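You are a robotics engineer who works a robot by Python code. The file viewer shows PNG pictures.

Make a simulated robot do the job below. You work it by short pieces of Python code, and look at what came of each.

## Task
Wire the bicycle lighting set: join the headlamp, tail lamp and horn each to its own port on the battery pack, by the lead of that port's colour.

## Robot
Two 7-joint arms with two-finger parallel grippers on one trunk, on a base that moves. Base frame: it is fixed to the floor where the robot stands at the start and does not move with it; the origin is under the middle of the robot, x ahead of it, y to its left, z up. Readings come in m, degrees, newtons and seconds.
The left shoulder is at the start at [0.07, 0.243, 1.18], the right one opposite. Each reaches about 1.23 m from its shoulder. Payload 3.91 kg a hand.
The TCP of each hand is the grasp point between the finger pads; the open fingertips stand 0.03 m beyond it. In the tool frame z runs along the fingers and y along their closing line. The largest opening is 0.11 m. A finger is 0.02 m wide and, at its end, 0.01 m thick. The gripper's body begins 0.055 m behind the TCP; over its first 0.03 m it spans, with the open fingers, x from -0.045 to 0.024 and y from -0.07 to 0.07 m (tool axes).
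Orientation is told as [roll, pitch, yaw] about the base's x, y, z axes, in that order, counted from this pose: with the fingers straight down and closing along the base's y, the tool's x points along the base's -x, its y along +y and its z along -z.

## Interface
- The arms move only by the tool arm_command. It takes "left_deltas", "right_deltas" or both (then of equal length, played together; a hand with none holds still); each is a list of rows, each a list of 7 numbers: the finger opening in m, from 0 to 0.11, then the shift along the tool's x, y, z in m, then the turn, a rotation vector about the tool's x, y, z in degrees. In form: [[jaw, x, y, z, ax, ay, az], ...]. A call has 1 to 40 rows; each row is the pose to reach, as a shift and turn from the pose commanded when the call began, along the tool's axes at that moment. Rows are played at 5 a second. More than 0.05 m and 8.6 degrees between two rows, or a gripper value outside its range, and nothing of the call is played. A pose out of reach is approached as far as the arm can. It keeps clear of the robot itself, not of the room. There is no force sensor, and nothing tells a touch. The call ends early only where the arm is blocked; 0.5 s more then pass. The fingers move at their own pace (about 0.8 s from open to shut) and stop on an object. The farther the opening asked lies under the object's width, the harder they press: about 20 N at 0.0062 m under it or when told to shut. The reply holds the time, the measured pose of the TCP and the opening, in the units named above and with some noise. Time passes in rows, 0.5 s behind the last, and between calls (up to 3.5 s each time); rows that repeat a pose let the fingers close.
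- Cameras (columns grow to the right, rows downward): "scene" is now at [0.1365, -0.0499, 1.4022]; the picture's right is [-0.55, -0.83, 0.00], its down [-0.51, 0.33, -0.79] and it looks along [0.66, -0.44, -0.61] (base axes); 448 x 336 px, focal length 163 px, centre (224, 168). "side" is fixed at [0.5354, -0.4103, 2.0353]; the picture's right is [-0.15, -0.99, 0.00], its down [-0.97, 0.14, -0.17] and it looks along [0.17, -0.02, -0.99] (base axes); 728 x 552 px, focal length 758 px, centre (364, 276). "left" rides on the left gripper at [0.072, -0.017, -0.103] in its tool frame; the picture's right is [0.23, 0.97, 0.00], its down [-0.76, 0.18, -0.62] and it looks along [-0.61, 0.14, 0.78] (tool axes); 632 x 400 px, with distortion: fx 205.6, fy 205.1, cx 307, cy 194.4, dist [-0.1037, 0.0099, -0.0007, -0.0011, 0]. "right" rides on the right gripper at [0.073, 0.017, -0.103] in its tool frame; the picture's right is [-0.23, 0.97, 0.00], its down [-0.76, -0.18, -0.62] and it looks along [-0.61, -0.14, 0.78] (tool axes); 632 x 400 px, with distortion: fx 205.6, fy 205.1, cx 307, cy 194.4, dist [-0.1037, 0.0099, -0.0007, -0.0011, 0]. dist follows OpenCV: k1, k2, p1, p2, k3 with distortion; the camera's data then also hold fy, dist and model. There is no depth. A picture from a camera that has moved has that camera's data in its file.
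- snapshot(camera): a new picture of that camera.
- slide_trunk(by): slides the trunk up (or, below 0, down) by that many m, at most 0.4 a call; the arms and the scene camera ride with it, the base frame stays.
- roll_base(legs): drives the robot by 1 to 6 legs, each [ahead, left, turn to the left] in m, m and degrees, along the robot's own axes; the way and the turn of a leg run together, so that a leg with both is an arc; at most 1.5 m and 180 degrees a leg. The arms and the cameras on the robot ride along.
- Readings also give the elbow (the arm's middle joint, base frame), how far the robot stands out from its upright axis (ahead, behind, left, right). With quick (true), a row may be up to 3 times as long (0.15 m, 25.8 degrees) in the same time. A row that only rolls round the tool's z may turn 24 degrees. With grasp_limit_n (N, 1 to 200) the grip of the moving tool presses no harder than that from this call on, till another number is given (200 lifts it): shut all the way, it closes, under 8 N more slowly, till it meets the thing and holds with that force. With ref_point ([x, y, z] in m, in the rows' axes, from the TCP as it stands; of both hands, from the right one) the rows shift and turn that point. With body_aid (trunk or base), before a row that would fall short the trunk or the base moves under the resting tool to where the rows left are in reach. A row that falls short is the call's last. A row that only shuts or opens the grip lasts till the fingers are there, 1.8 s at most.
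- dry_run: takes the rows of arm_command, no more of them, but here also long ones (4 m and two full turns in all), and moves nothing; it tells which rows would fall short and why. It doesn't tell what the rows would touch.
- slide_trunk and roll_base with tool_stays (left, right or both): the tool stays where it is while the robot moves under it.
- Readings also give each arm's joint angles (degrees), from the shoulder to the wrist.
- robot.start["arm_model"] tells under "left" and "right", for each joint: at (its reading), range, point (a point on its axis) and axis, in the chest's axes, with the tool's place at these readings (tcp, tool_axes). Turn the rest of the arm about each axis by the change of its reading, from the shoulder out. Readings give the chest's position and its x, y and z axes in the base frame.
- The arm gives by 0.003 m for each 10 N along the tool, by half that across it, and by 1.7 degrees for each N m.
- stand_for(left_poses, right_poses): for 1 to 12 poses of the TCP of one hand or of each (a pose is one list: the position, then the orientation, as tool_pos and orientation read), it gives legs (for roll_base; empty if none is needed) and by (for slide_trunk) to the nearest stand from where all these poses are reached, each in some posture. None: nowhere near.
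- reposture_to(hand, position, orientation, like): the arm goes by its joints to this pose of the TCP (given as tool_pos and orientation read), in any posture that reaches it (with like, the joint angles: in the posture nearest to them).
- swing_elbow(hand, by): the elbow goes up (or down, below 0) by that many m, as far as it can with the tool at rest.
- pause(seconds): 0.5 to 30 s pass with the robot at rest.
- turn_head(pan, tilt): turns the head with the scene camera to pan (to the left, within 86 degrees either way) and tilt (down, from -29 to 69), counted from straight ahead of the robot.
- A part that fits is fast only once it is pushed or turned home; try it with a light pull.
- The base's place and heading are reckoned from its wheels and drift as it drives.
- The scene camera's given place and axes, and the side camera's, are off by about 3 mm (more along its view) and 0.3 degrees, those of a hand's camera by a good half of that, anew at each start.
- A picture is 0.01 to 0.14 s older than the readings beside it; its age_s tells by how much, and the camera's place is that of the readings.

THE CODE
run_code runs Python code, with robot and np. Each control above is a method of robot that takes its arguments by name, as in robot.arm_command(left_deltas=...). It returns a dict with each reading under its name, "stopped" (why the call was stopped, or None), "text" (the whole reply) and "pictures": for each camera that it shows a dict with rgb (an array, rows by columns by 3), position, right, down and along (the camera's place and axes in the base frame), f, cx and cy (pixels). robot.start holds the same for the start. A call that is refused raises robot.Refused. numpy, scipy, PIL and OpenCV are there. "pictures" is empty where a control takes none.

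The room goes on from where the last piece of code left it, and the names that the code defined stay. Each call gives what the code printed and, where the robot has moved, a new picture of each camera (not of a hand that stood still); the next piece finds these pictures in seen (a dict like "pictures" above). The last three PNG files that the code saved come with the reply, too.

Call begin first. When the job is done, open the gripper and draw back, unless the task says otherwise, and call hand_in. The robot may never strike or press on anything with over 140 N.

Request:
begin()

```text
The code runs in /workdir/runs/start0.
t: 0.0
left_tool_pos: [0.896, -0.0349, 1.1247]
left_orientation: [0.0, 0.1, 0.0]
left_gripper_width: 0.1102
left_joint angles: [93.5, 16.9, -79.4, 75.2, -90.1, 101.8, -121.4]
left_elbow: [0.5979, 0.3651, 1.2202]
right_tool_pos: [0.2318, -0.6181, 1.2695]
right_orientation: [0.1, 0.1, 0.0]
right_gripper_width: 0.1099
right_joint angles: [116.6, -3.8, 64.2, 132.2, 52.8, 90.8, 45.2]
right_elbow: [0.5469, -0.2371, 1.4362]
trunk travel left (down, up): [-0.625, 0.315]
robot x, y, heading: [-0.0004, 0.0004, -0.3]
stands out: [0.956, 0.27, 0.454, 0.687]
chest position: [0.0119, -0.0018, 1.1796]
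chest axes: [[0.9999, 0.0, -0.0101], [0.0, 1.0, 0.0014], [0.0101, -0.0014, 0.9999]]
head pan, tilt: [-33.5, 37.2]
at 0 s; pictures: scene, right, left, side
```

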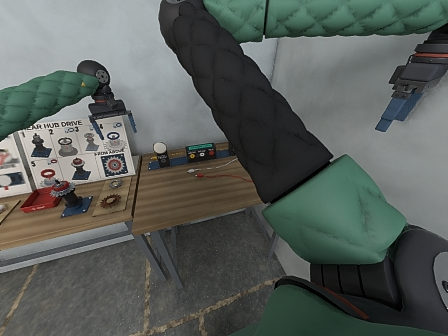

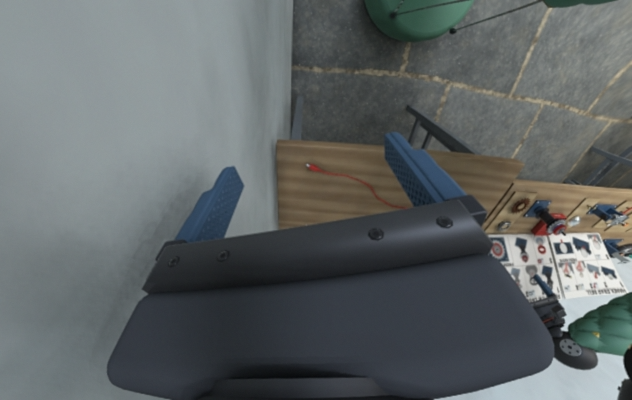

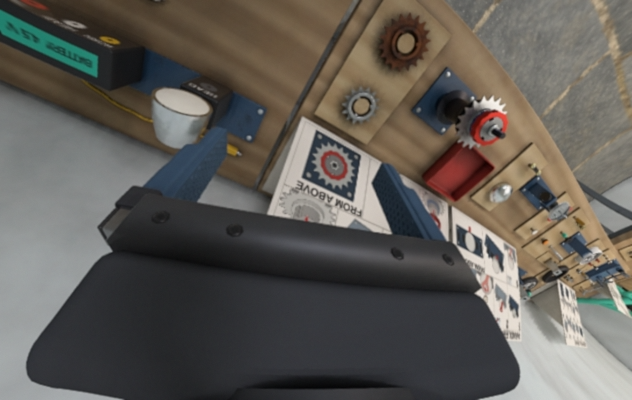

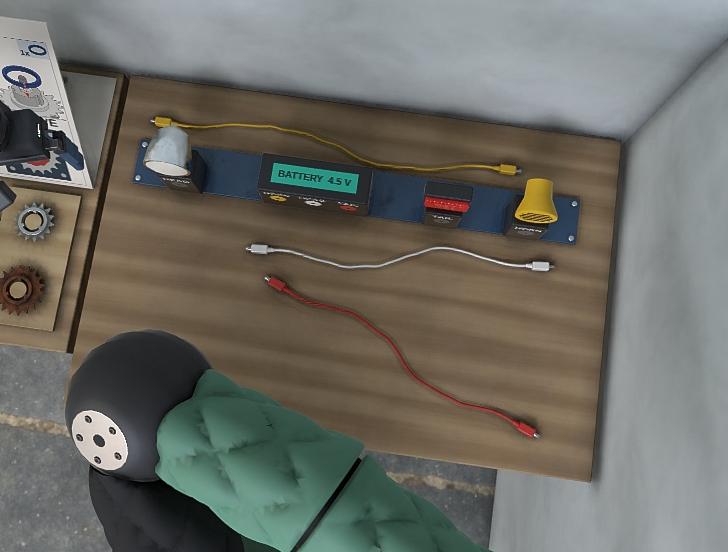

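```python
from PIL import Image
import cv2, json
S=robot.start
print(S.keys())
print(S['arm_model'])
for k,v in S['pictures'].items():
    print(k,{a:b for a,b in v.items() if a!='rgb'})
im=S['pictures']['side']['rgb']
Image.fromarray(im[90:290,120:380]).resize((1300,1000),Image.LANCZOS).save('a.png')
Image.fromarray(im[130:300,380:620]).resize((1200,850),Image.LANCZOS).save('b.png')
im=S['pictures']['scene']['rgb']
Image.fromarray(im[120:240,120:280]).resize((1120,840),Image.LANCZOS).save('c.png')
```

```text
dict_keys(['stopped', 'text', 't', 'left_tool_pos', 'left_orientation', 'left_gripper_width', 'left_joint angles', 'left_elbow', 'right_tool_pos', 'right_orientation', 'right_gripper_width', 'right_joint angles', 'right_elbow', 'trunk travel left (down, up)', 'robot x, y, heading', 'stands out', 'chest position', 'chest axes', 'head pan, tilt', 'pictures', 'arm_model'])
{'left': {'at': [93.53, 16.91, -79.39, 75.2, -90.13, 101.83, -121.42], 'range': [[-66.0, 170.0], [-23.0, 147.0], [-147.0, 147.0], [2.0, 144.0], [-164.0, 164.0], [-115.0, 115.0], [-172.0, 172.0]], 'point': [[0.0581, 0.1575, 0.0011], [0.0581, 0.2441, 0.001], [0.2129, 0.2913, 0.0121], [0.5843, 0.3666, 0.0455], [0.6969, 0.2526, 0.0805], [0.8689, -0.0307, 0.1539], [0.87, -0.0308, 0.0989]], 'axis': [[0.0, -1.0, 0.0014], [-0.0717, 0.0014, 0.9974], [-0.9543, -0.2909, -0.0682], [0.1239, -0.1775, -0.9763], [-0.5067, 0.8346, -0.216], [0.8529, 0.5218, 0.0157], [-0.0193, 0.0014, 0.9998]], 'slides': [False, False, False, False, False, False, False], 'tcp': [0.8726, -0.031, -0.0361], 'tool_axes': [[-0.9998, -0.0007, -0.0193], [-0.0007, 1.0, -0.0014], [0.0193, -0.0014, -0.9998]]}, 'right': {'at': [116.6, -3.78, 64.22, 132.2, 52.78, 90.81, 45.23], 'range': [[-66.0, 170.0], [-23.0, 147.0], [-147.0, 147.0], [2.0, 144.0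], [-164.0, 164.0], [-115.0, 115.0], [-172.0, 172.0]], 'point': [[0.0581, -0.1542, 0.0016], [0.0581, -0.2409, 0.0017], [0.2021, -0.2301, 0.0756], [0.5327, -0.2382, 0.2635], [0.441, -0.3721, 0.2867], [0.202, -0.6131, 0.2872], [0.203, -0.6132, 0.2322]], 'axis': [[0.0, -1.0, 0.0014], [0.4567, -0.0012, -0.8896], [0.8877, 0.0666, 0.4556], [0.4368, -0.4351, -0.7873], [-0.7042, -0.71, 0.0017], [0.7099, -0.7041, 0.0146], [0.0191, -0.0015, -0.9998]], 'slides': [False, False, False, False, False, False, False], 'tcp': [0.2056, -0.6134, 0.0973], 'tool_axes': [[-0.9998, -0.0002, -0.0191], [-0.0002, 1.0, -0.0015], [0.0191, -0.0015, -0.9998]]}}
scene {'position': array([ 0.1365, -0.0499,  1.4022]), 'right': array([-0.5516, -0.8341,  0.0044]), 'down': array([-0.5127,  0.3349, -0.7905]), 'along': array([ 0.6579, -0.4383, -0.6124]), 'f': 163.1, 'cx': 224.0, 'cy': 168.0, 'age_s': 0.037}
right {'position': array([ 0.1574, -0.6012,  1.3735]), 'right': array([0.2278, 0.9737, 0.0016]), 'down': array([ 0.7616, -0.1792,  0.6228]), 'along': array([ 0.6067, -0.1407, -0.7824]), 'f': 205.6, 'cx': 307.0, 'cy': 194.4, 'fy': 205.1, 'dist': array([-0.1037,  0.0099, -0.0007, -0.0011,  0.    ]), 'model': 'radial', 'age_s': 0.029}
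left {'position': array([ 0.8251, -0.0529,  1.2273]), 'right': array([-0.2289,  0.9735,  0.0025]), 'down': array([0.7627, 0.1778, 0.6218]), 'along': array([ 0.6048,  0.1442, -0.7832]), 'f': 205.6, 'cx': 307.0, 'cy': 194.4, 'fy': 205.1, 'dist': array([-0.1037,  0.0099, -0.0007, -0.0011,  0.    ]), 'model': 'radial', 'age_s': 0.05}
side {'position': array([ 0.5354, -0.4103,  2.0353]), 'right': array([-0.1453, -0.9894,  0.    ]), 'down': array([-0.9749,  0.1431, -0.1708]), 'along': array([ 0.169 , -0.0248, -0.9853]), 'f': 758.3, 'cx': 364.0, 'cy': 276.0, 'age_s': 0.03}
at 0 s; pictures: a.png, b.png, c.png
```

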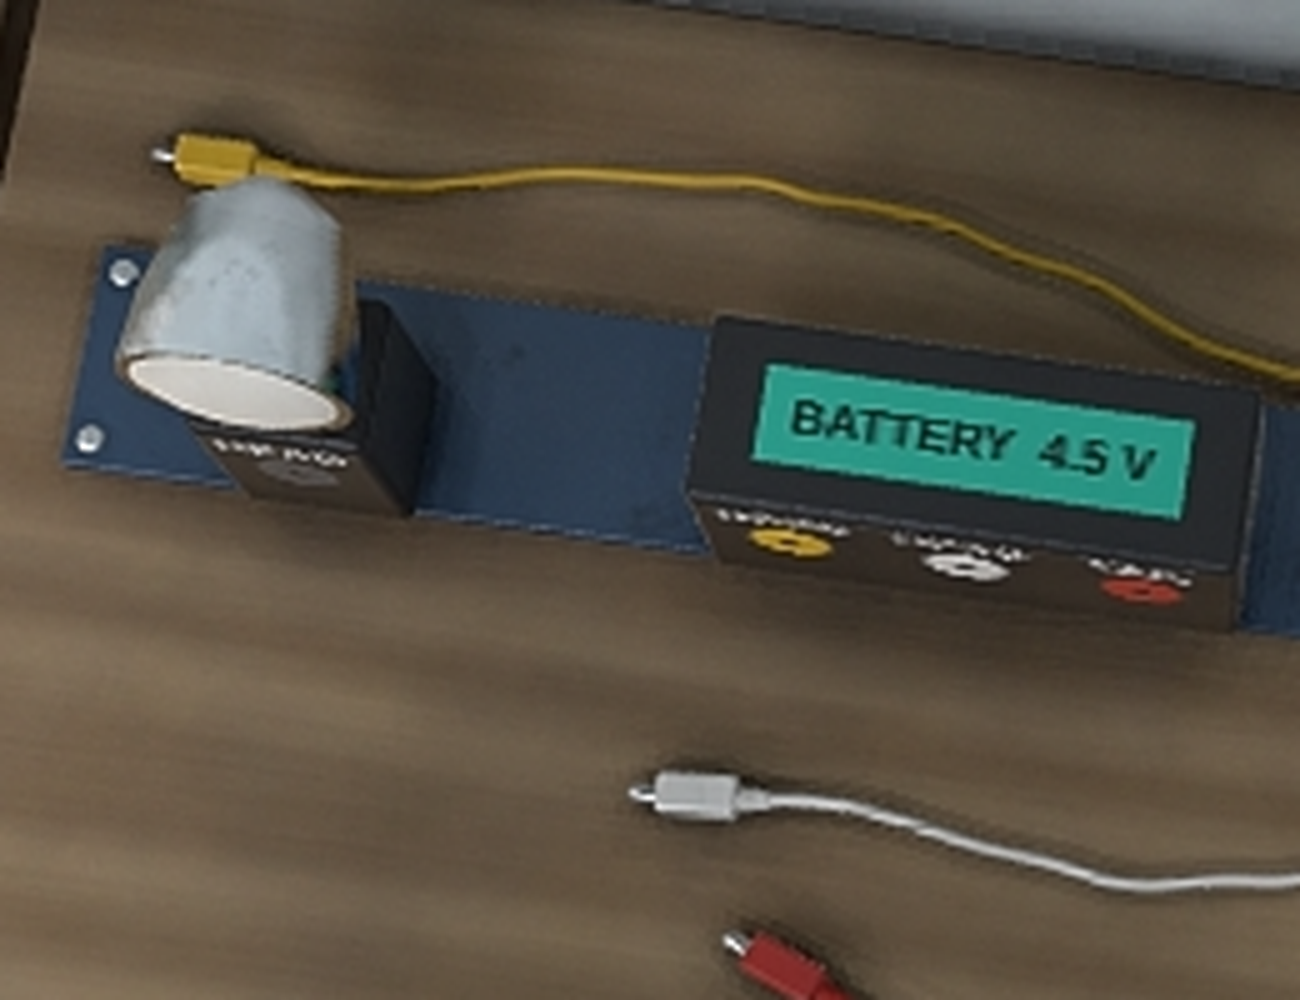

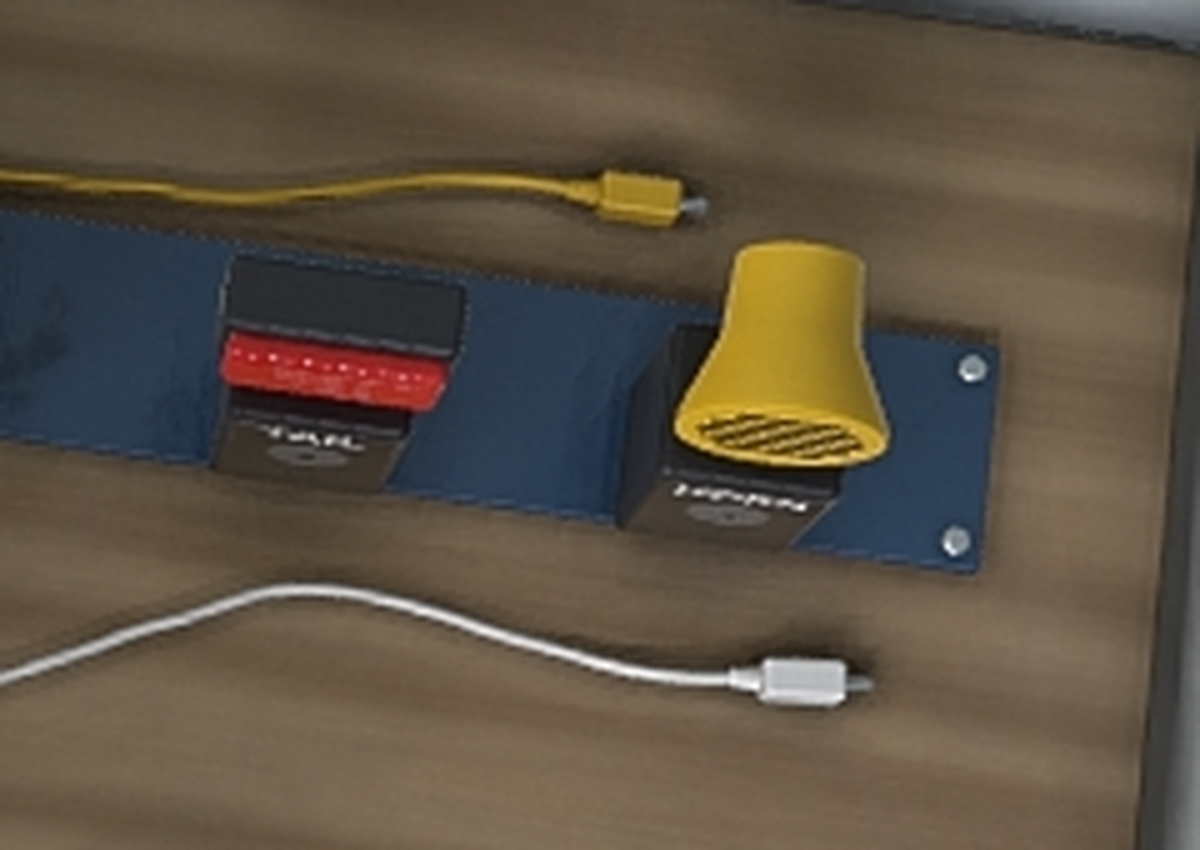

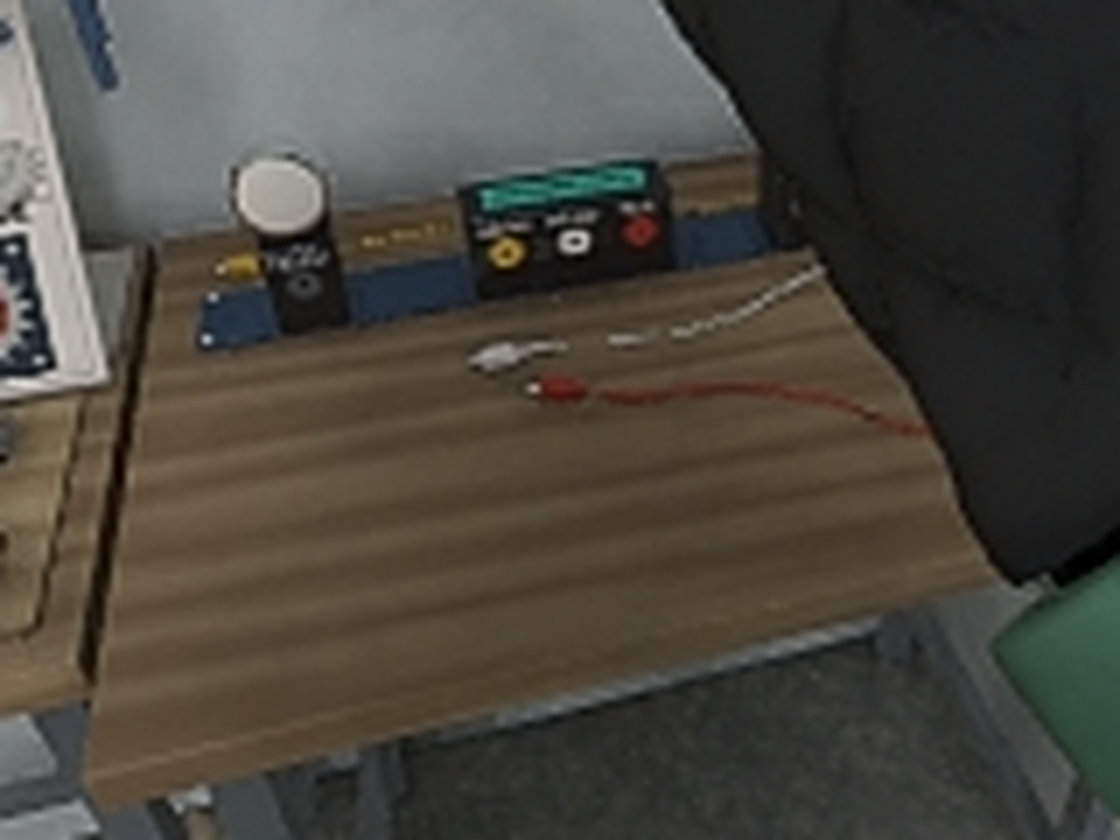

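```python
from scipy.spatial.transform import Rotation as Rot
np.set_printoptions(precision=4,suppress=True)
def ray(p,u,v):
    if 'dist' in p:
        K=np.array([[p['f'],0,p['cx']],[0,p['fy'],p['cy']],[0,0,1.]])
        x,y=cv2.undistortPointsIter(np.array([[[u,v]]],float),K,np.array(p['dist']),None,None,(cv2.TERM_CRITERIA_COUNT|cv2.TERM_CRITERIA_EPS,100,1e-9))[0,0]
    else:
        x=(u-p['cx'])/p['f'];y=(v-p['cy'])/p['f']
    d=np.array(p['right'])*x+np.array(p['down'])*y+np.array(p['along'])
    return np.array(p['position']),d/np.linalg.norm(d)
def proj(p,X):
    X=np.atleast_2d(X)-np.array(p['position'])
    c=np.stack([X@np.array(p['right']),X@np.array(p['down']),X@np.array(p['along'])],1)
    if 'dist' in p:
        K=np.array([[p['f'],0,p['cx']],[0,p['fy'],p['cy']],[0,0,1.]])
        return cv2.projectPoints(c,np.zeros(3),np.zeros(3),K,np.array(p['dist']))[0][:,0].squeeze()
    return np.stack([p['cx']+p['f']*c[:,0]/c[:,2],p['cy']+p['f']*c[:,1]/c[:,2]],1).squeeze()
def onz(p,u,v,z):
    o,d=ray(p,u,v);return o+d*(z-o[2])/d[2]
def tri(obs):
    A=np.zeros((3,3));b=np.zeros(3)
    for p,u,v in obs:
        o,d=ray(p,u,v);M=np.eye(3)-np.outer(d,d);A+=M;b+=M@o
    X=np.linalg.solve(A,b)
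    return X,[np.round(proj(p,X)-[u,v],1) for p,u,v in obs]
P=S['pictures'];sd=P['side'];sc=P['scene']
def A(x,y): return (120+(x+.5)/5-.5,90+(y+.5)/5-.5)
def B(x,y): return (380+(x+.5)/5-.5,130+(y+.5)/5-.5)
def C(x,y): return (120+(x+.5)/7-.5,120+(y+.5)/7-.5)
for n,a,c in [('whiteL',A(697,795),C(497,355)),('redL',A(785,968),C(560,388)),('screwFL',A(90,437),C(207,339)),('screwBL',A(122,272),C(213,297)),
  ('yport',A(790,543),C(507,252)),('wport',A(965,567),C(574,241)),('rport',A(1140,591),C(640,230)),('head',A(300,470),C(303,285))]:
    print(n,tri([(sd,*a),(sc,*c)]))
print(tri([(sd,528,430),(P['right'],314,168)]))
print(tri([(sd,*A(90,437)),(P['left'],261,111)]))
print(tri([(sd,*A(122,272)),(P['left'],249,137)]))
```

```text
whiteL (array([ 0.8062, -0.2808,  0.8544]), [array([-0.3, -0.1]), array([0.1, 0. ])])
redL (array([ 0.7462, -0.3026,  0.8538]), [array([0.5, 0.2]), array([-0.2, -0. ])])
screwFL (array([ 0.9533, -0.1001,  0.8511]), [array([-0.3, -0.1]), array([0.1, 0. ])])
screwBL (array([ 1.0063, -0.1172,  0.8532]), [array([0.3, 0. ]), array([-0.1, -0. ])])
yport (array([ 0.8713, -0.324 ,  0.8974]), [array([-0.1, -0.1]), array([0., 0.])])
wport (array([ 0.8559, -0.3764,  0.8977]), [array([-0.3, -0.2]), array([0.1, 0. ])])
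rport (array([ 0.8403, -0.429 ,  0.8983]), [array([-0.3, -0.2]), array([0.1, 0. ])])
head (array([ 0.9178, -0.175 ,  0.8949]), [array([-0.5, -0.2]), array([0.2, 0. ])])
(array([ 0.4657, -0.6519,  0.8586]), [array([-0.2,  0.1]), array([-0.1,  0. ])])
(array([ 0.9443, -0.1054,  0.8694]), [array([0.1, 1.4]), array([-0.3,  1.3])])
(array([ 0.9969, -0.1216,  0.87  ]), [array([0.6, 1.6]), array([-0. ,  1.5])])
at 0 s; pictures: none, as the robot has not moved
```

```python
ZT=0.848
for n,uv,z in [('tblBL',(130,76),ZT),('tblBR',(622,141),ZT),('tblFR',(590,481),ZT),('tblFLish',(72,370),ZT),
 ('plateFL',A(65,465),.852),('plateFR',B(975,572),.852),('plateBR',B(998,345),.852),('plateBL',A(105,247),.852),
 ('yL tip',A(152,155),.855),('yL body',A(215,160),.858),('yL rear',A(255,165),.855),('yR tip',B(707,207),.855),('yR body',B(640,198),.858),
 ('wL tip',A(630,793),.855),('wL body',A(697,795),.858),('wR tip',B(873,683),.855),('wR body',B(803,682),.858),
 ('rL tip',A(724,938),.855),('rL body',(277,285),.858),('rR body',(526,429),.858),('rR tip',(540,436),.855),
 ('tail',B(308,456),.897),('horn',B(728,515),.897),('head',A(300,470),.897),('yp',A(790,543),.897),('wp',A(965,567),.897),('rp',A(1140,591),.897)]:
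    print(n,onz(sd,*uv,z))
# ortho view
def ortho(p,z,x0,x1,y0,y1,res=0.001):
    xs=np.arange(x1,x0,-res);ys=np.arange(y1,y0,-res)
    X,Y=np.meshgrid(xs,ys,indexing='ij')
    uv=proj(p,np.stack([X.ravel(),Y.ravel(),np.full(X.size,z)],1)).reshape(*X.shape,2).astype(np.float32)
    return cv2.remap(p['rgb'],uv[...,0],uv[...,1],cv2.INTER_CUBIC)
o=ortho(sd,0.853,0.2,1.2,-1.0,0.1).copy()
for x in np.arange(0.2,1.21,0.1):
    r=int(round((1.2-x)*1000));cv2.line(o,(0,r),(1100,r),(0,255,255),1);cv2.putText(o,'%.1f'%x,(2,r-2),0,.5,(255,255,0))
for y in np.arange(-1,0.11,0.1):
    c=int(round((0.1-y)*1000));cv2.line(o,(c,0),(c,1000),(0,255,255),1);cv2.putText(o,'%.1f'%y,(c+2,14),0,.5,(255,255,0))
Image.fromarray(o).save('o.png')
```

```text
tblBL [ 1.1301 -0.1037  0.848 ]
tblBR [ 0.8999 -0.8914  0.848 ]
tblFR [ 0.3767 -0.7337  0.848 ]
tblFLish [0.6582 0.0308 0.848 ]
plateFL [ 0.9446 -0.0919  0.852 ]
plateFR [ 0.7408 -0.78    0.852 ]
plateBR [ 0.8133 -0.8018  0.852 ]
plateBL [ 1.0164 -0.1117  0.852 ]
yL tip [ 1.0444 -0.1307  0.855 ]
yL body [ 1.0384 -0.1516  0.858 ]
yL rear [ 1.036  -0.1638  0.855 ]
yR tip [ 0.8716 -0.7165  0.855 ]
yR body [ 0.8769 -0.6948  0.858 ]
wL tip [ 0.8096 -0.2603  0.855 ]
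wL body [ 0.8052 -0.2816  0.858 ]
wR tip [ 0.7097 -0.7402  0.855 ]
wR body [ 0.7128 -0.7176  0.858 ]
rL tip [ 0.7588 -0.2841  0.855 ]
rL body [ 0.743  -0.3025  0.858 ]
rR body [ 0.4676 -0.6496  0.858 ]
rR tip [ 0.454  -0.6694  0.855 ]
tail [ 0.7989 -0.5694  0.897 ]
horn [ 0.7617 -0.6942  0.897 ]
head [ 0.9168 -0.1762  0.897 ]
yp [ 0.8713 -0.3241  0.897 ]
wp [ 0.8558 -0.3768  0.897 ]
rp [ 0.8403 -0.4294  0.897 ]
at 0 s; pictures: o.png
```

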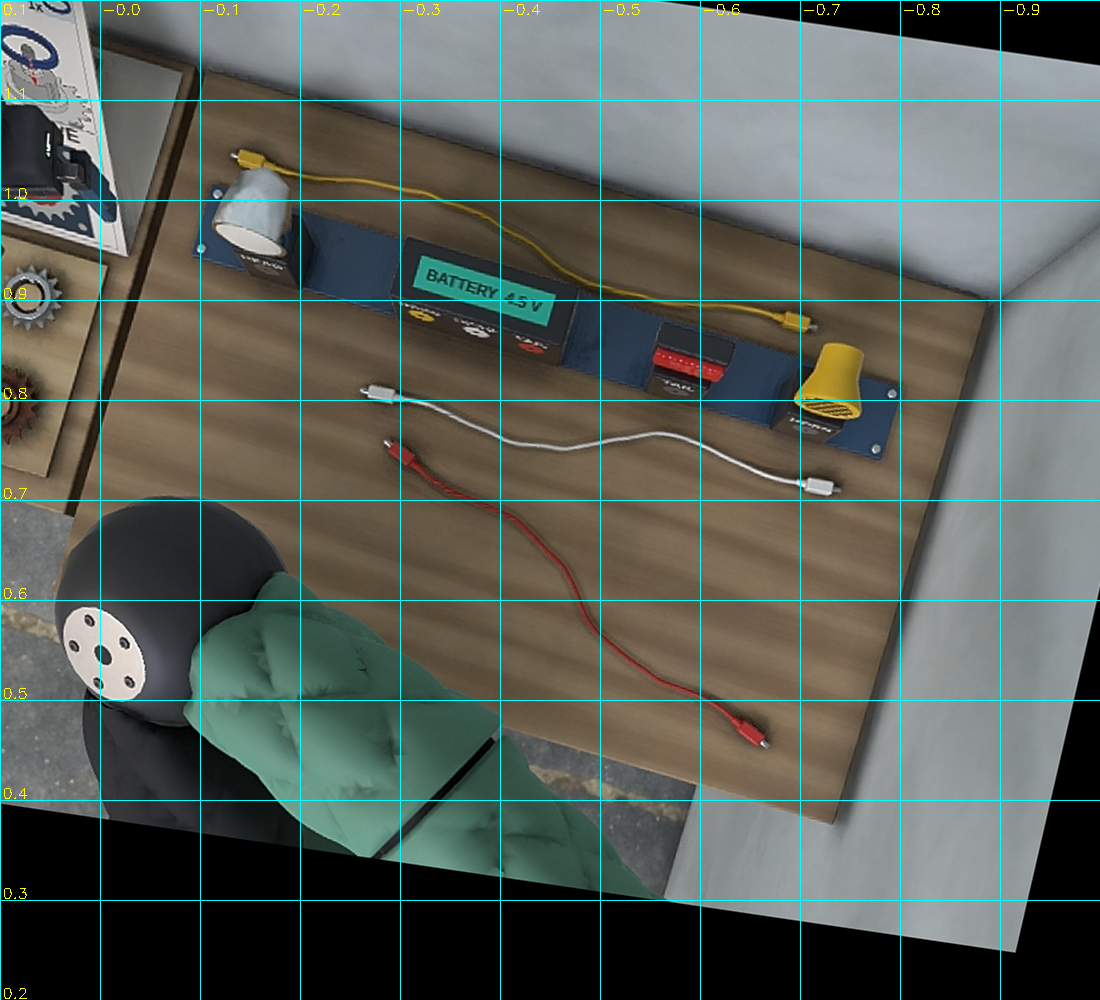

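```python
TH=np.radians(-16.4)
RB=Rot.from_euler('z',TH).as_matrix()
def tb(X): return np.asarray(X,float)@RB      # base -> bench
def fb(X): return np.asarray(X,float)@RB.T    # bench -> base
R0=np.diag([-1.,1,-1])
def R_of(o): return Rot.from_euler('xyz',o,degrees=True).as_matrix()@R0
def o_of(R): return Rot.from_matrix(R@R0).as_euler('xyz',degrees=True)
for n,p,uv,z in [('wallfloor',sd,(495,475),0),('wallfloor',sd,(490,548),0),('wallfloorR',P['right'],(293,10),0),('wallfloorR',P['right'],(292,90),0)]:
    print(n,tb(onz(p,*uv,z)))
# corner line
for uv in [(625,141),(726,38)]:
    o,d=ray(sd,*uv);o=tb(o);d=tb(d)
    print([ (o+d*(z-o[2])/d[2]).round(3) for z in (0.8,0.85,1.0,1.1,1.2)])
for n,uv,z in [('tblBL',(130,76),ZT),('tblBR',(622,141),ZT),('tblFR',(590,481),ZT),('tblFLish',(72,370),ZT),
 ('plateFL',A(65,465),.852),('plateFR',B(975,572),.852),('plateBR',B(998,345),.852),('plateBL',A(105,247),.852),
 ('yL body',A(215,160),.858),('yR body',B(640,198),.858),('wL body',A(697,795),.858),('wR body',B(803,682),.858),('rL body',(277,285),.858),('rR body',(526,429),.858),
 ('tail',B(308,456),.897),('horn',B(728,515),.897),('head',A(300,470),.897),('yp',A(790,543),.897),('wp',A(965,567),.897),('rp',A(1140,591),.897),('poster',(93,188),.85)]:
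    print(n,tb(onz(sd,*uv,z)))
print('lamp lens',tb(tri([(sd,*A(235,392)),(sc,*C(278,197))])[0]))
AM=S['arm_model']
def fk(hand,q,st):
    m=AM[hand];Rm=np.eye(3);t=np.zeros(3);pts=[]
    for i in range(7):
        p=np.array(m['point'][i]);a=np.array(m['axis'][i]);a=a/np.linalg.norm(a)
        pts.append(Rm@p+t)
        Ri=Rot.from_rotvec(a*np.radians(q[i]-m['at'][i])).as_matrix()
        t=Rm@(p-Ri@p)+t;Rm=Rm@Ri
    pts.append(Rm@np.array(m['tcp'])+t)
    Rt=Rm@np.array(m['tool_axes']).T
    Cx=np.array(st['chest axes']).T;c=np.array(st['chest position'])
    return np.array(pts)@Cx.T+c,Cx@Rt
for h in ('left','right'):
    pts,Rt=fk(h,S[h+'_joint angles'],S);print(h,pts,o_of(Rt),S[h+'_tool_pos'])
```

```text
wallfloor [ 0.5055 -0.6047  0.    ]
wallfloor [ 0.323  -0.6121  0.    ]
wallfloorR [ 0.1773 -0.6108  0.    ]
wallfloorR [ 0.59   -0.6077  0.    ]
[array([ 1.135, -0.621,  0.8  ]), array([ 1.115, -0.605,  0.85 ]), array([ 1.053, -0.559,  1.   ]), array([ 1.012, -0.529,  1.1  ]), array([ 0.971, -0.498,  1.2  ])]
[array([ 1.348, -0.78 ,  0.8  ]), array([ 1.319, -0.758,  0.85 ]), array([ 1.232, -0.693,  1.   ]), array([ 1.174, -0.649,  1.1  ]), array([ 1.116, -0.606,  1.2  ])]
tblBL [1.1134 0.2196 0.848 ]
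tblBR [ 1.1149 -0.601   0.848 ]
tblFR [ 0.5686 -0.5975  0.848 ]
tblFLish [0.6227 0.2154 0.848 ]
plateFL [0.9321 0.1786 0.852 ]
plateFR [ 0.9309 -0.5391  0.852 ]
plateBR [ 1.0065 -0.5395  0.852 ]
plateBL [1.0066 0.1798 0.852 ]
yL body [1.0389 0.1477 0.858 ]
yR body [ 1.0374 -0.419   0.858 ]
wL body [ 0.8519 -0.0428  0.858 ]
wR body [ 0.8864 -0.4872  0.858 ]
rL body [ 0.7982 -0.0804  0.858 ]
rR body [ 0.632  -0.4912  0.858 ]
tail [ 0.9271 -0.3206  0.897 ]
horn [ 0.9267 -0.4509  0.897 ]
head [0.9292 0.0898 0.897 ]
yp [ 0.9274 -0.065   0.897 ]
wp [ 0.9274 -0.1199  0.897 ]
rp [ 0.9274 -0.1747  0.897 ]
poster [0.9147 0.241  0.85  ]
lamp lens [0.9298 0.0916 0.9732]
left [[ 0.07    0.1557  1.1803]
 [ 0.07    0.2423  1.1804]
 [ 0.2249  0.2895  1.1899]
 [ 0.5966  0.3646  1.2194]
 [ 0.7096  0.2506  1.253 ]
 [ 0.8823 -0.0329  1.3242]
 [ 0.8828 -0.0329  1.2691]
 [ 0.8839 -0.033   1.1341]] [-0.0308 -0.4849  0.0441] [0.896, -0.0349, 1.1247]
right [[ 0.07   -0.156   1.1804]
 [ 0.07   -0.2427  1.1804]
 [ 0.2147 -0.2319  1.2528]
 [ 0.5472 -0.2402  1.4374]
 [ 0.4558 -0.3741  1.4614]
 [ 0.2168 -0.6151  1.4641]
 [ 0.2173 -0.6152  1.409 ]
 [ 0.2185 -0.6153  1.2741]] [-0.054  -0.5242  0.0506] [0.2318, -0.6181, 1.2695]
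at 0 s; pictures: none, as the robot has not moved
```

```python
from scipy.optimize import least_squares
def Rb(phi,tilt,roll=0,flip=False):
    R=RB@Rot.from_euler('z',phi,degrees=True).as_matrix()@Rot.from_euler('y',-tilt,degrees=True).as_matrix()@Rot.from_euler('x',roll,degrees=True).as_matrix()@R0
    return R@np.diag([-1.,-1,1]) if flip else R
def ik(hand,pos,R,st,q0,ez=None,w=0.0):
    rg=np.array(AM[hand]['range'])
    def f(q):
        pts,Rt=fk(hand,q,st)
        r=[*(pts[-1]-pos)*100,*Rot.from_matrix(Rt@R.T).as_rotvec()*30]
        if ez is not None: r.append((pts[3][2]-ez)*5)
        r+=list((q-np.array(q0))*1e-4)
        return r
    s=least_squares(f,np.clip(q0,rg[:,0]+1,rg[:,1]-1),bounds=(rg[:,0],rg[:,1]))
    pts,Rt=fk(hand,s.x,st)
    return s.x,pts,np.linalg.norm(s.fun[:6])
qr=S['right_joint angles'];ql=S['left_joint angles']
for hand,q0 in (('right',[60,20,60,80,60,60,0]),('left',[60,20,-60,80,-60,60,0])):
  for n,p,R in [('head',[.90,.09,.92],Rb(0,30)),('wp',[.90,-.12,.92],Rb(0,30)),('horn',[.90,-.45,.92],Rb(0,30)),('wL',[.85,-.055,.88],Rb(95,30)),('wR',[.886,-.475,.88],Rb(-82,30)),('rR',[.635,-.48,.88],Rb(-108,30)),('cord',[1.04,-.1,.88],Rb(90,0))]:
    for ez in (1.1,1.25):
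        q,pts,e=ik(hand,fb(p),R,S,q0,ez)
        print(hand,n,q.round(0),'elbow',tb(pts[3]).round(2),'err %.2f'%e)
```

```text
right head [ 37. -23.  14.  98. 149.  99. 172.] elbow [0.4  0.08 0.8 ] err 3.26
right head [ 37. -23.  14.  98. 149.  99. 172.] elbow [0.4  0.08 0.8 ] err 3.26
right wp [122. -23. 146. 106. 108.  29. 103.] elbow [0.51 0.1  1.42] err 0.09
right wp [122. -23. 146. 106. 108.  29. 103.] elbow [0.51 0.1  1.42] err 0.05
right horn [ 81. -13.  91. 101. 128.  80. 105.] elbow [0.62 0.02 1.1 ] err 0.00
right horn [ 99.  -9. 110. 101. 117.  65.  94.] elbow [ 0.63 -0.01  1.25] err 0.00
right wL [111. -23. 136.  98.  91.  77.  32.] elbow [0.55 0.1  1.34] err 0.09
right wL [112. -23. 136.  98.  91.  76.  32.] elbow [0.55 0.1  1.34] err 0.03
right wR [  82.  -16.   94.   93.   87.   56. -156.] elbow [0.61 0.04 1.1 ] err 0.00
right wR [  99.  -11.  116.   93.   65.   38. -150.] elbow [0.63 0.   1.25] err 0.00
right rR [  82.  -23.   98.  122.   88.   58. -151.] elbow [0.57 0.1  1.1 ] err 0.00
right rR [  99.  -18.  116.  122.   77.   39. -147.] elbow [0.6  0.06 1.25] err 0.00
right cord [ 81. -22.  86.  65.  98.  87.  63.] elbow [0.58 0.09 1.1 ] err 0.00
right cord [100. -17. 124.  65.  67.  67.  66.] elbow [0.6  0.06 1.25] err 0.00
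left head [ 81.  12. -88.  83.  56. -72.  59.] elbow [0.49 0.48 1.1 ] err 0.00
left head [  99.    9. -113.   83.   72.  -55.   68.] elbow [0.5  0.45 1.25] err 0.00
left wp [ 81.  -7. -89.  70.  54. -75.  65.] elbow [0.53 0.3  1.1 ] err 0.00
left wp [  99.  -11. -114.   70.   77.  -57.   74.] elbow [0.54 0.27 1.25] err 0.00
left horn [ 79. -23. -90.  62.  50. -65.  72.] elbow [0.52 0.15 1.09] err 14.01
left horn [ 80. -23. -90.  62.  50. -65.  72.] elbow [0.52 0.15 1.09] err 14.01
left wL [  81.  -15.  -94.   55. -112.  110.  -33.] elbow [0.53 0.23 1.1 ] err 0.00
left wL [ 101.  -22. -129.   55.  -71.   88.  -33.] elbow [0.53 0.17 1.25] err 0.00
left wR [ 77. -23. -90.  54. -92.  49. 156.] elbow [0.52 0.15 1.07] err 12.19
left wR [ 77. -23. -90.  54. -92.  49. 156.] elbow [0.52 0.15 1.07] err 12.19
left rR [ 73. -23. -90.  72. -92.  61. 147.] elbow [0.51 0.15 1.04] err 5.02
left rR [ 73. -23. -91.  72. -91.  60. 147.] elbow [0.51 0.15 1.04] err 5.02
left cord [ 83. -23. -90.  24. -96.  79. -59.] elbow [0.53 0.15 1.12] err 6.12
left cord [ 83. -23. -91.  24. -95.  79. -59.] elbow [0.53 0.15 1.12] err 6.12
at 0 s; pictures: none, as the robot has not moved
```

```python
ST={k:v for k,v in S.items() if k!='pictures'}
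JAW={'left':0.11,'right':0.11}
LOG=[]
def upd(r):
    for k,v in r.items():
        if k not in('pictures',): ST[k]=v
    if r.get('stopped'): print('STOPPED',r['stopped'])
    return r
def pose(h): return np.array(ST[h+'_tool_pos']),R_of(ST[h+'_orientation'])
def rows_to(p0,Ra,way,jaw,step=0.03,astep=6.0):
    rows=[];pa,Rc=p0,Ra
    for p1,R1 in way:
        rv=Rot.from_matrix(Rc.T@R1).as_rotvec()
        n=max(1,int(np.ceil(max(np.linalg.norm(p1-pa)/step,np.degrees(np.linalg.norm(rv))/astep))))
        for i in range(1,n+1):
            s=i/n;p=pa+(p1-pa)*s;R=Rc@Rot.from_rotvec(rv*s).as_matrix()
            rows.append([float(jaw),*map(float,Ra.T@(p-p0)),*map(float,Rot.from_matrix(Ra.T@R).as_rotvec(degrees=True))])
        pa,Rc=p1,R1
    return rows
def status(h):
    p,R=pose(h)
    print(h,'bench',tb(p),'rpy_b',Rot.from_matrix(RB.T@R@R0).as_euler('xyz',degrees=True).round(1),'jaw',ST[h+'_gripper_width'],'q',ST[h+'_joint angles'],'elbow',tb(ST[h+'_elbow']).round(2))
def goto(h,pb,R=None,jaw=None,step=0.03,astep=6.0,dry=False,quiet=False,**kw):
    p0,Ra=pose(h)
    if R is None:R=Ra
    if jaw is not None and not dry: JAW[h]=jaw
    rows=rows_to(p0,Ra,[(fb(pb),R)],JAW[h],step,astep)
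    if dry:
        r=robot.dry_run(**{h+'_deltas':rows[:40]});print(r['text']);return r
    if len(rows)>40:
        r=upd(robot.arm_command(**{h+'_deltas':rows[:40]},**kw))
        if r.get('stopped'): return r
        return goto(h,pb,R,None,step,astep,dry,quiet,**kw)
    r=upd(robot.arm_command(**{h+'_deltas':rows},**kw))
    if not quiet: status(h)
    return r
def snap(cam):
    r=robot.snapshot(camera=cam)
    for k,v in r.items():
        if k!='pictures': ST[k]=v
    p=r['pictures'][cam];p['st']=dict(ST);p['cam']=cam;LOG.append(p);p['id']=len(LOG)-1
    return p
def crop(p,x0,y0,x1,y1,k,name,rot=False,grid=0,marks=()):
    im=p['rgb'] if isinstance(p,dict) else p
    a=np.array(Image.fromarray(im[y0:y1,x0:x1]).resize(((x1-x0)*k,(y1-y0)*k),Image.BICUBIC))
    for m in marks:
        c=(int(round((m[0]-x0+.5)*k-.5)),int(round((m[1]-y0+.5)*k-.5)));cv2.drawMarker(a,c,(255,0,255),cv2.MARKER_CROSS,11,1)
    if grid:
        for x in range(-(-x0//grid)*grid,x1,grid):
            c=int((x-x0+.5)*k);cv2.line(a,(c,0),(c,8),(0,255,0),1);cv2.putText(a,str(x),(c-12,20),0,.4,(0,255,0))
        for y in range(-(-y0//grid)*grid,y1,grid):
            c=int((y-y0+.5)*k);cv2.line(a,(0,c),(8,c),(0,255,0),1);cv2.putText(a,str(y),(10,c+4),0,.4,(0,255,0))
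    if rot:a=a[::-1,::-1]
    if name: Image.fromarray(a).save(name)
    return a
r=goto('left',[0.80,0.06,1.10],Rb(0,0))
r=goto('left',[0.83,0.03,0.97],Rb(0,25))
print(r['text']); print(r['pictures'].keys())
p1=snap('left');crop(p1,0,0,632,400,2,'a.png',rot=True);
```

```text
left bench [0.7963 0.0601 1.1006] rpy_b [ 0.3 -0.1 -0. ] jaw 0.1102 q [92.1, 9.9, -79.9, 84.9, -89.5, 100.5, -121.2] elbow [0.5  0.46 1.21]
left bench [0.8301 0.0299 0.9732] rpy_b [  0.  -24.9   0.1] jaw 0.1102 q [86.4, 10.9, -88.6, 92.5, -116.8, 80.5, -112.9] elbow [0.49 0.47 1.15]
t: 3.9
left_tool_pos: [0.8048, -0.2057, 0.9732]
left_orientation: [0.0, -24.9, -16.3]
left_gripper_width: 0.1102
left_joint angles: [86.4, 10.9, -88.6, 92.5, -116.8, 80.5, -112.9]
left_elbow: [0.6051, 0.307, 1.1461]
right_tool_pos: [0.2319, -0.6177, 1.2693]
right_orientation: [0.1, 0.1, 0.0]
right_gripper_width: 0.1099
right_joint angles: [116.5, -3.9, 64.1, 132.3, 52.7, 90.9, 45.3]
right_elbow: [0.5487, -0.2405, 1.4353]
left joints allow a turn about the tool's z of: [60.0, -320.0]
trunk travel left (down, up): [-0.625, 0.315]
robot x, y, heading: [-0.0004, 0.0004, -0.3]
stands out: [0.843, 0.27, 0.374, 0.687]
chest position: [0.0123, -0.003, 1.1792]
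chest axes: [[1.0, 0.0001, -0.0099], [0.0, 1.0, 0.0021], [0.0099, -0.0021, 0.9999]]
head pan, tilt: [-33.5, 37.2]
dict_keys([])
at 4 s; pictures: scene, left, side, a.png
```

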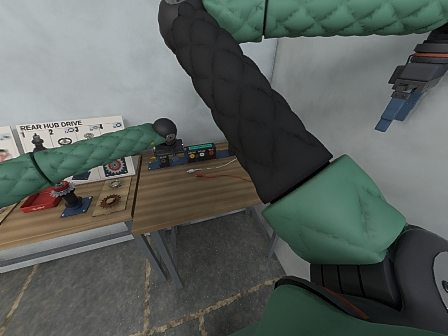

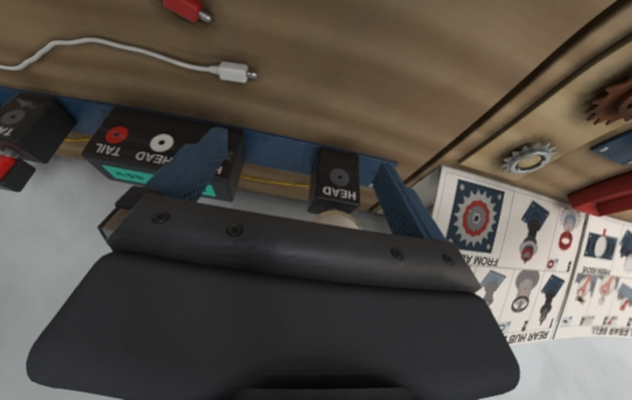

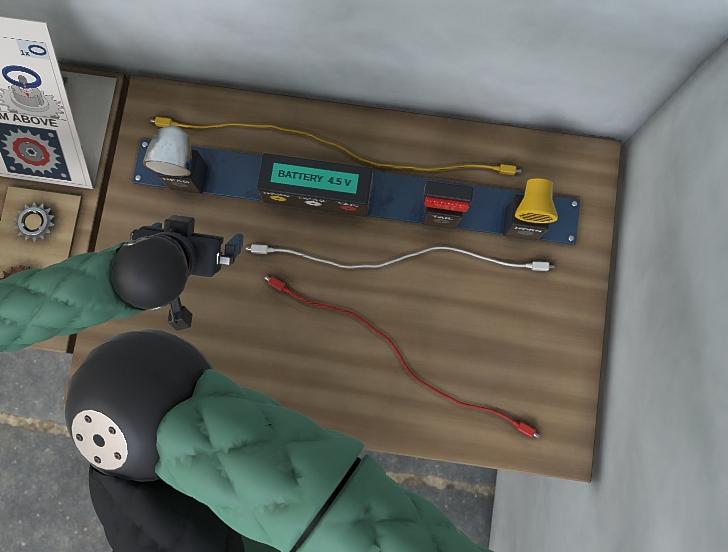

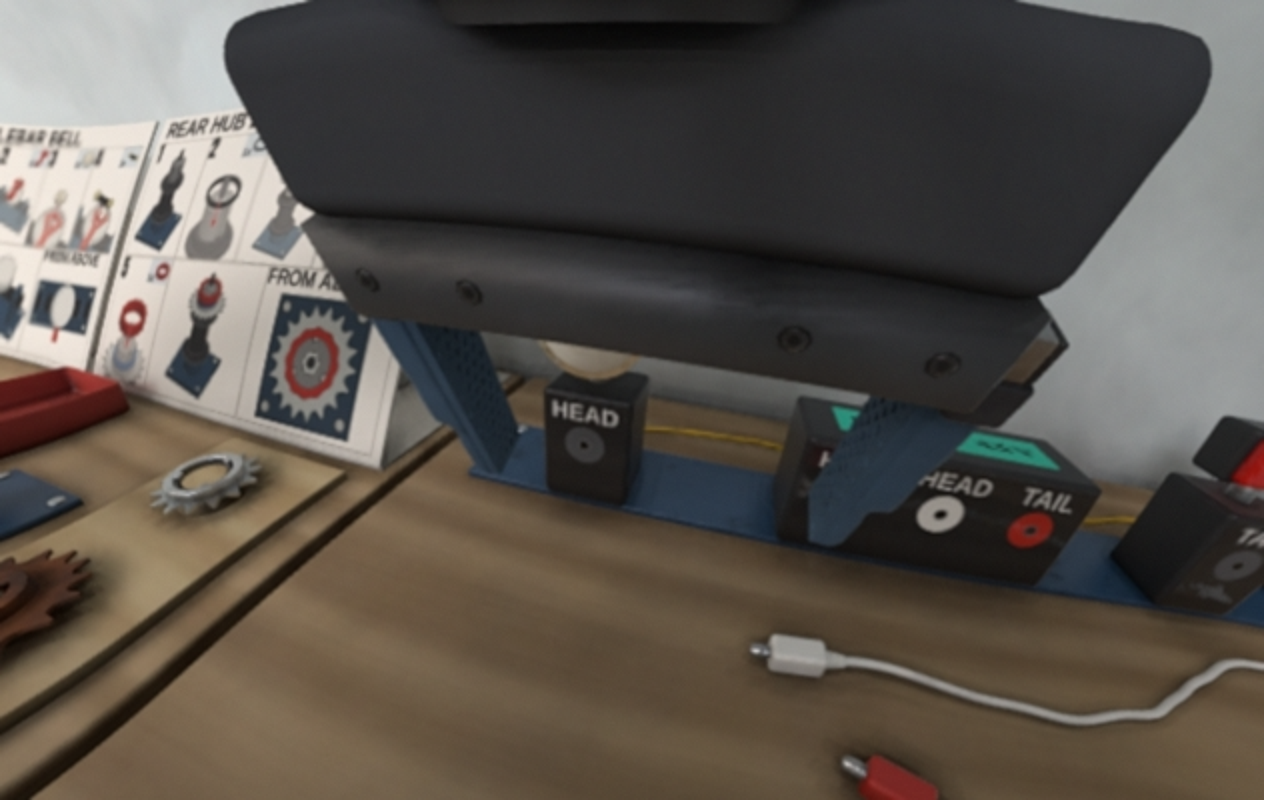

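```python
views=[([0.85,-0.11,0.95],Rb(0,25)),([0.86,-0.12,0.93],Rb(-30,25)),([0.86,-0.09,0.94],Rb(30,20)),([0.82,-0.06,0.93],Rb(0,0)),([0.86,0.08,0.93],Rb(0,25)),([0.85,0.03,0.93],Rb(-45,20))]
CAL=[p1]
for pb,R in views:
    r=goto('left',pb,R)
    if r.get('stopped'):break
    robot.pause(seconds=0.5)
    CAL.append(snap('left'))
ims=[p['rgb'][::-1,::-1] for p in CAL[1:]]
Image.fromarray(np.vstack([np.hstack(ims[i:i+2]) for i in (0,2,4)])).save('a.png')
```

```text
left bench [ 0.851  -0.1112  0.9499] rpy_b [  0.  -24.9   0.1] jaw 0.1102 q [85.6, -3.5, -89.9, 80.1, -118.2, 80.1, -110.4] elbow [0.53 0.33 1.14]
left bench [ 0.8601 -0.1205  0.9296] rpy_b [  0.1 -25.4 -30.3] jaw 0.1102 q [83.5, -1.5, -89.3, 79.1, -112.1, 68.6, -143.1] elbow [0.53 0.35 1.12]
left bench [ 0.8593 -0.0876  0.938 ] rpy_b [  0.2 -19.9  30.1] jaw 0.1102 q [84.3, -6.3, -88.8, 73.5, -116.2, 91.1, -86.7] elbow [0.53 0.31 1.13]
left bench [ 0.8204 -0.0604  0.9323] rpy_b [-0.2  0.   0. ] jaw 0.1102 q [81.0, -1.7, -84.2, 75.1, -100.6, 93.0, -120.4] elbow [0.53 0.35 1.1 ]
left bench [0.8605 0.0798 0.9311] rpy_b [  0.2 -24.8  -0.1] jaw 0.1102 q [81.7, 13.4, -87.4, 89.1, -120.3, 78.0, -118.7] elbow [0.48 0.49 1.11]
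left bench [0.8497 0.0313 0.9261] rpy_b [  0.1 -19.9 -44.9] jaw 0.1102 q [81.8, 11.7, -86.8, 85.2, -102.9, 71.0, -167.4] elbow [0.49 0.47 1.11]
at 18 s; pictures: scene, left, side, a.png
```

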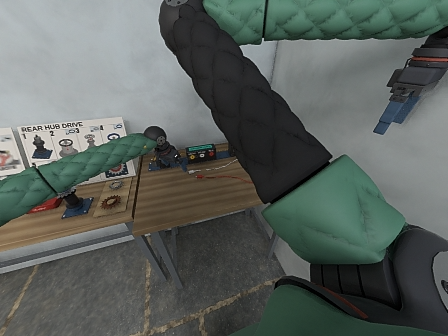

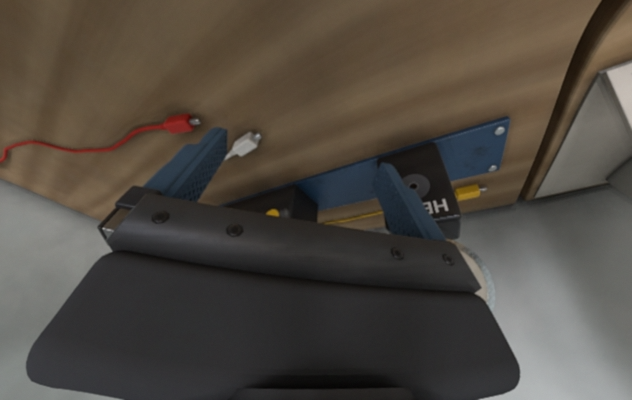

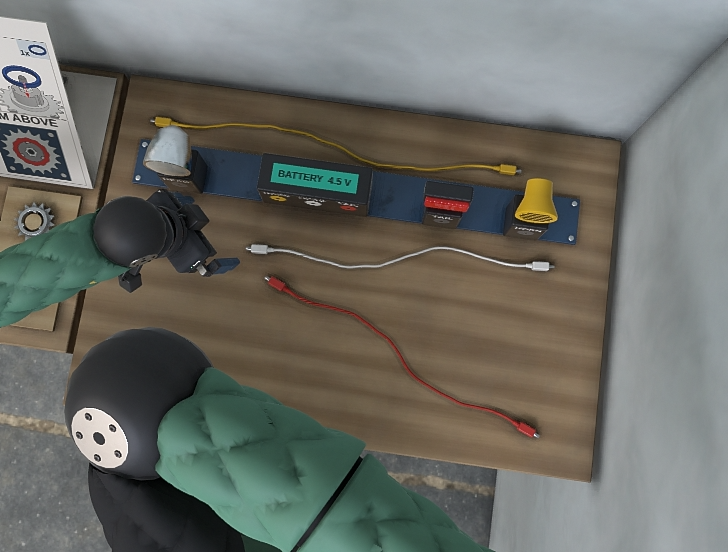

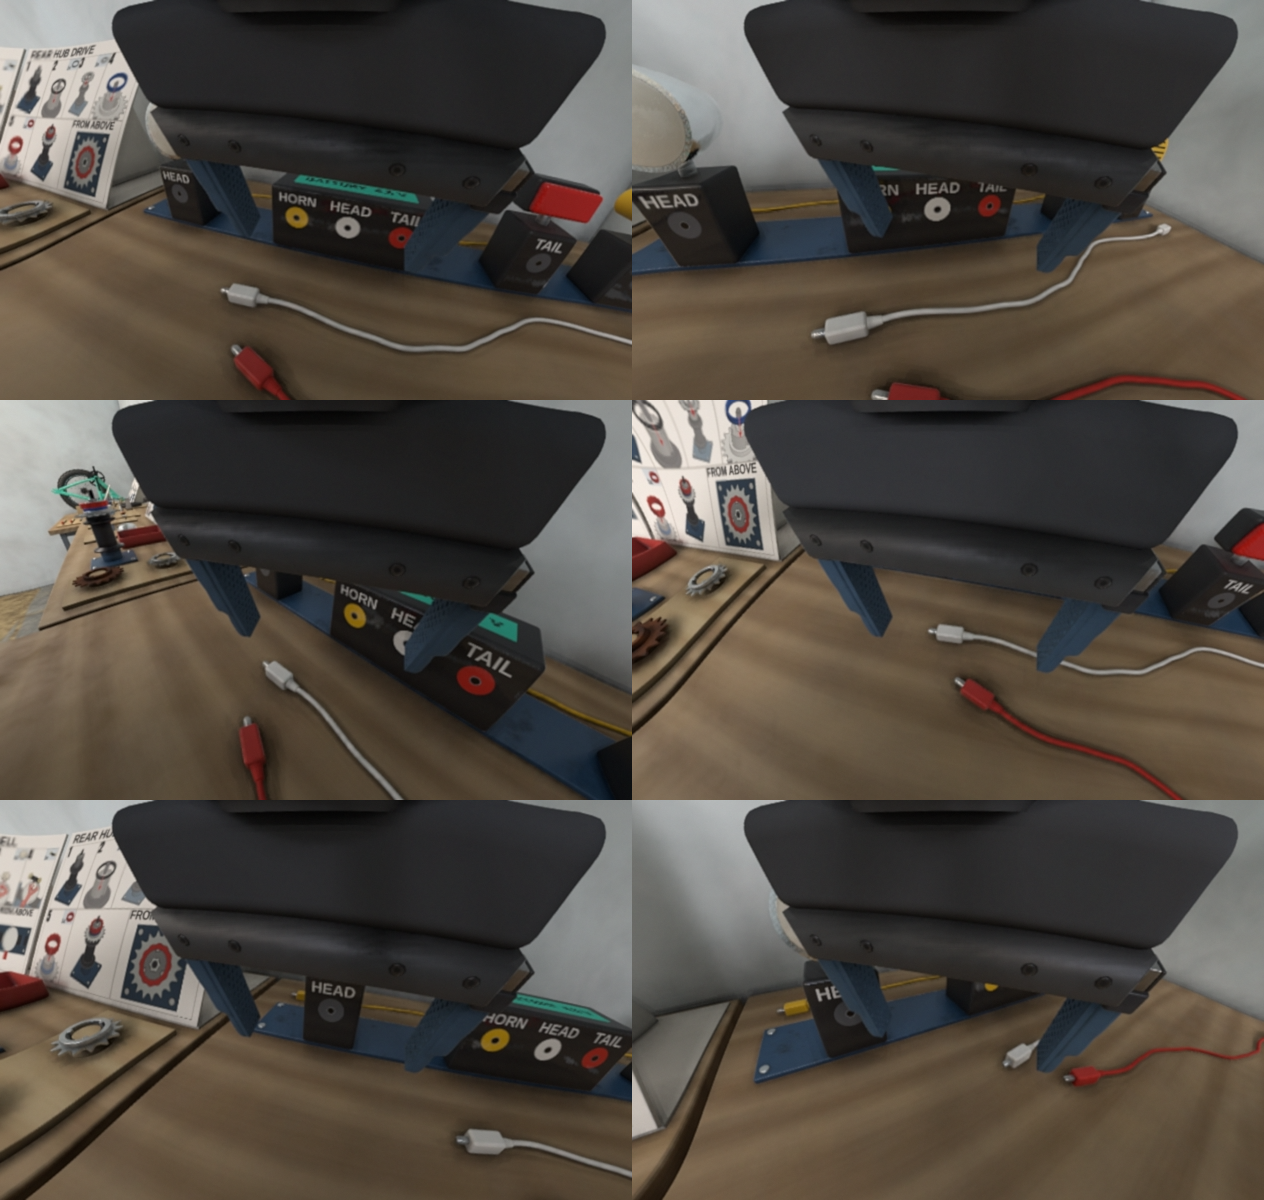

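```python
from scipy.ndimage import map_coordinates, gaussian_filter
SOCK={'head':[0.928,0.0898,0.897],'yp':[0.9274,-0.065,0.897],'wp':[0.9274,-0.1199,0.897],'rp':[0.9274,-0.1747,0.897],'tail':[0.9271,-0.3206,0.897],'horn':[0.9267,-0.4509,0.897]}
def plane_view(p,c,e1,e2,h1,h2,res):
    a=np.arange(-h1,h1+res/2,res);b=np.arange(-h2,h2+res/2,res)
    Aa,Bb=np.meshgrid(a,b)
    X=np.array(c)+Aa[...,None]*np.array(e1)+Bb[...,None]*np.array(e2)
    uv=proj(p,fb(X.reshape(-1,3))).reshape(*Aa.shape,2).astype(np.float32)
    return cv2.remap(p['rgb'],uv[...,0],uv[...,1],cv2.INTER_CUBIC)
def face(p,c,h=0.02,res=0.00025): return plane_view(p,c,[0,-1,0],[0,0,-1],h,h,res)
rowsim=[]
for p in CAL:
    rowsim.append(np.hstack([face(p,SOCK[k]) for k in ('head','yp','wp','rp','tail')]))
a=np.vstack(rowsim).copy()
for i in range(len(CAL)):
    for j in range(5): cv2.drawMarker(a,(j*161+80,i*161+80),(0,255,0),cv2.MARKER_CROSS,9,1)
Image.fromarray(a).save('a.png')
crop(CAL[2],370,40,470,100,12,'b.png',rot=True);
```

```text
at 18 s; pictures: a.png, b.png
```

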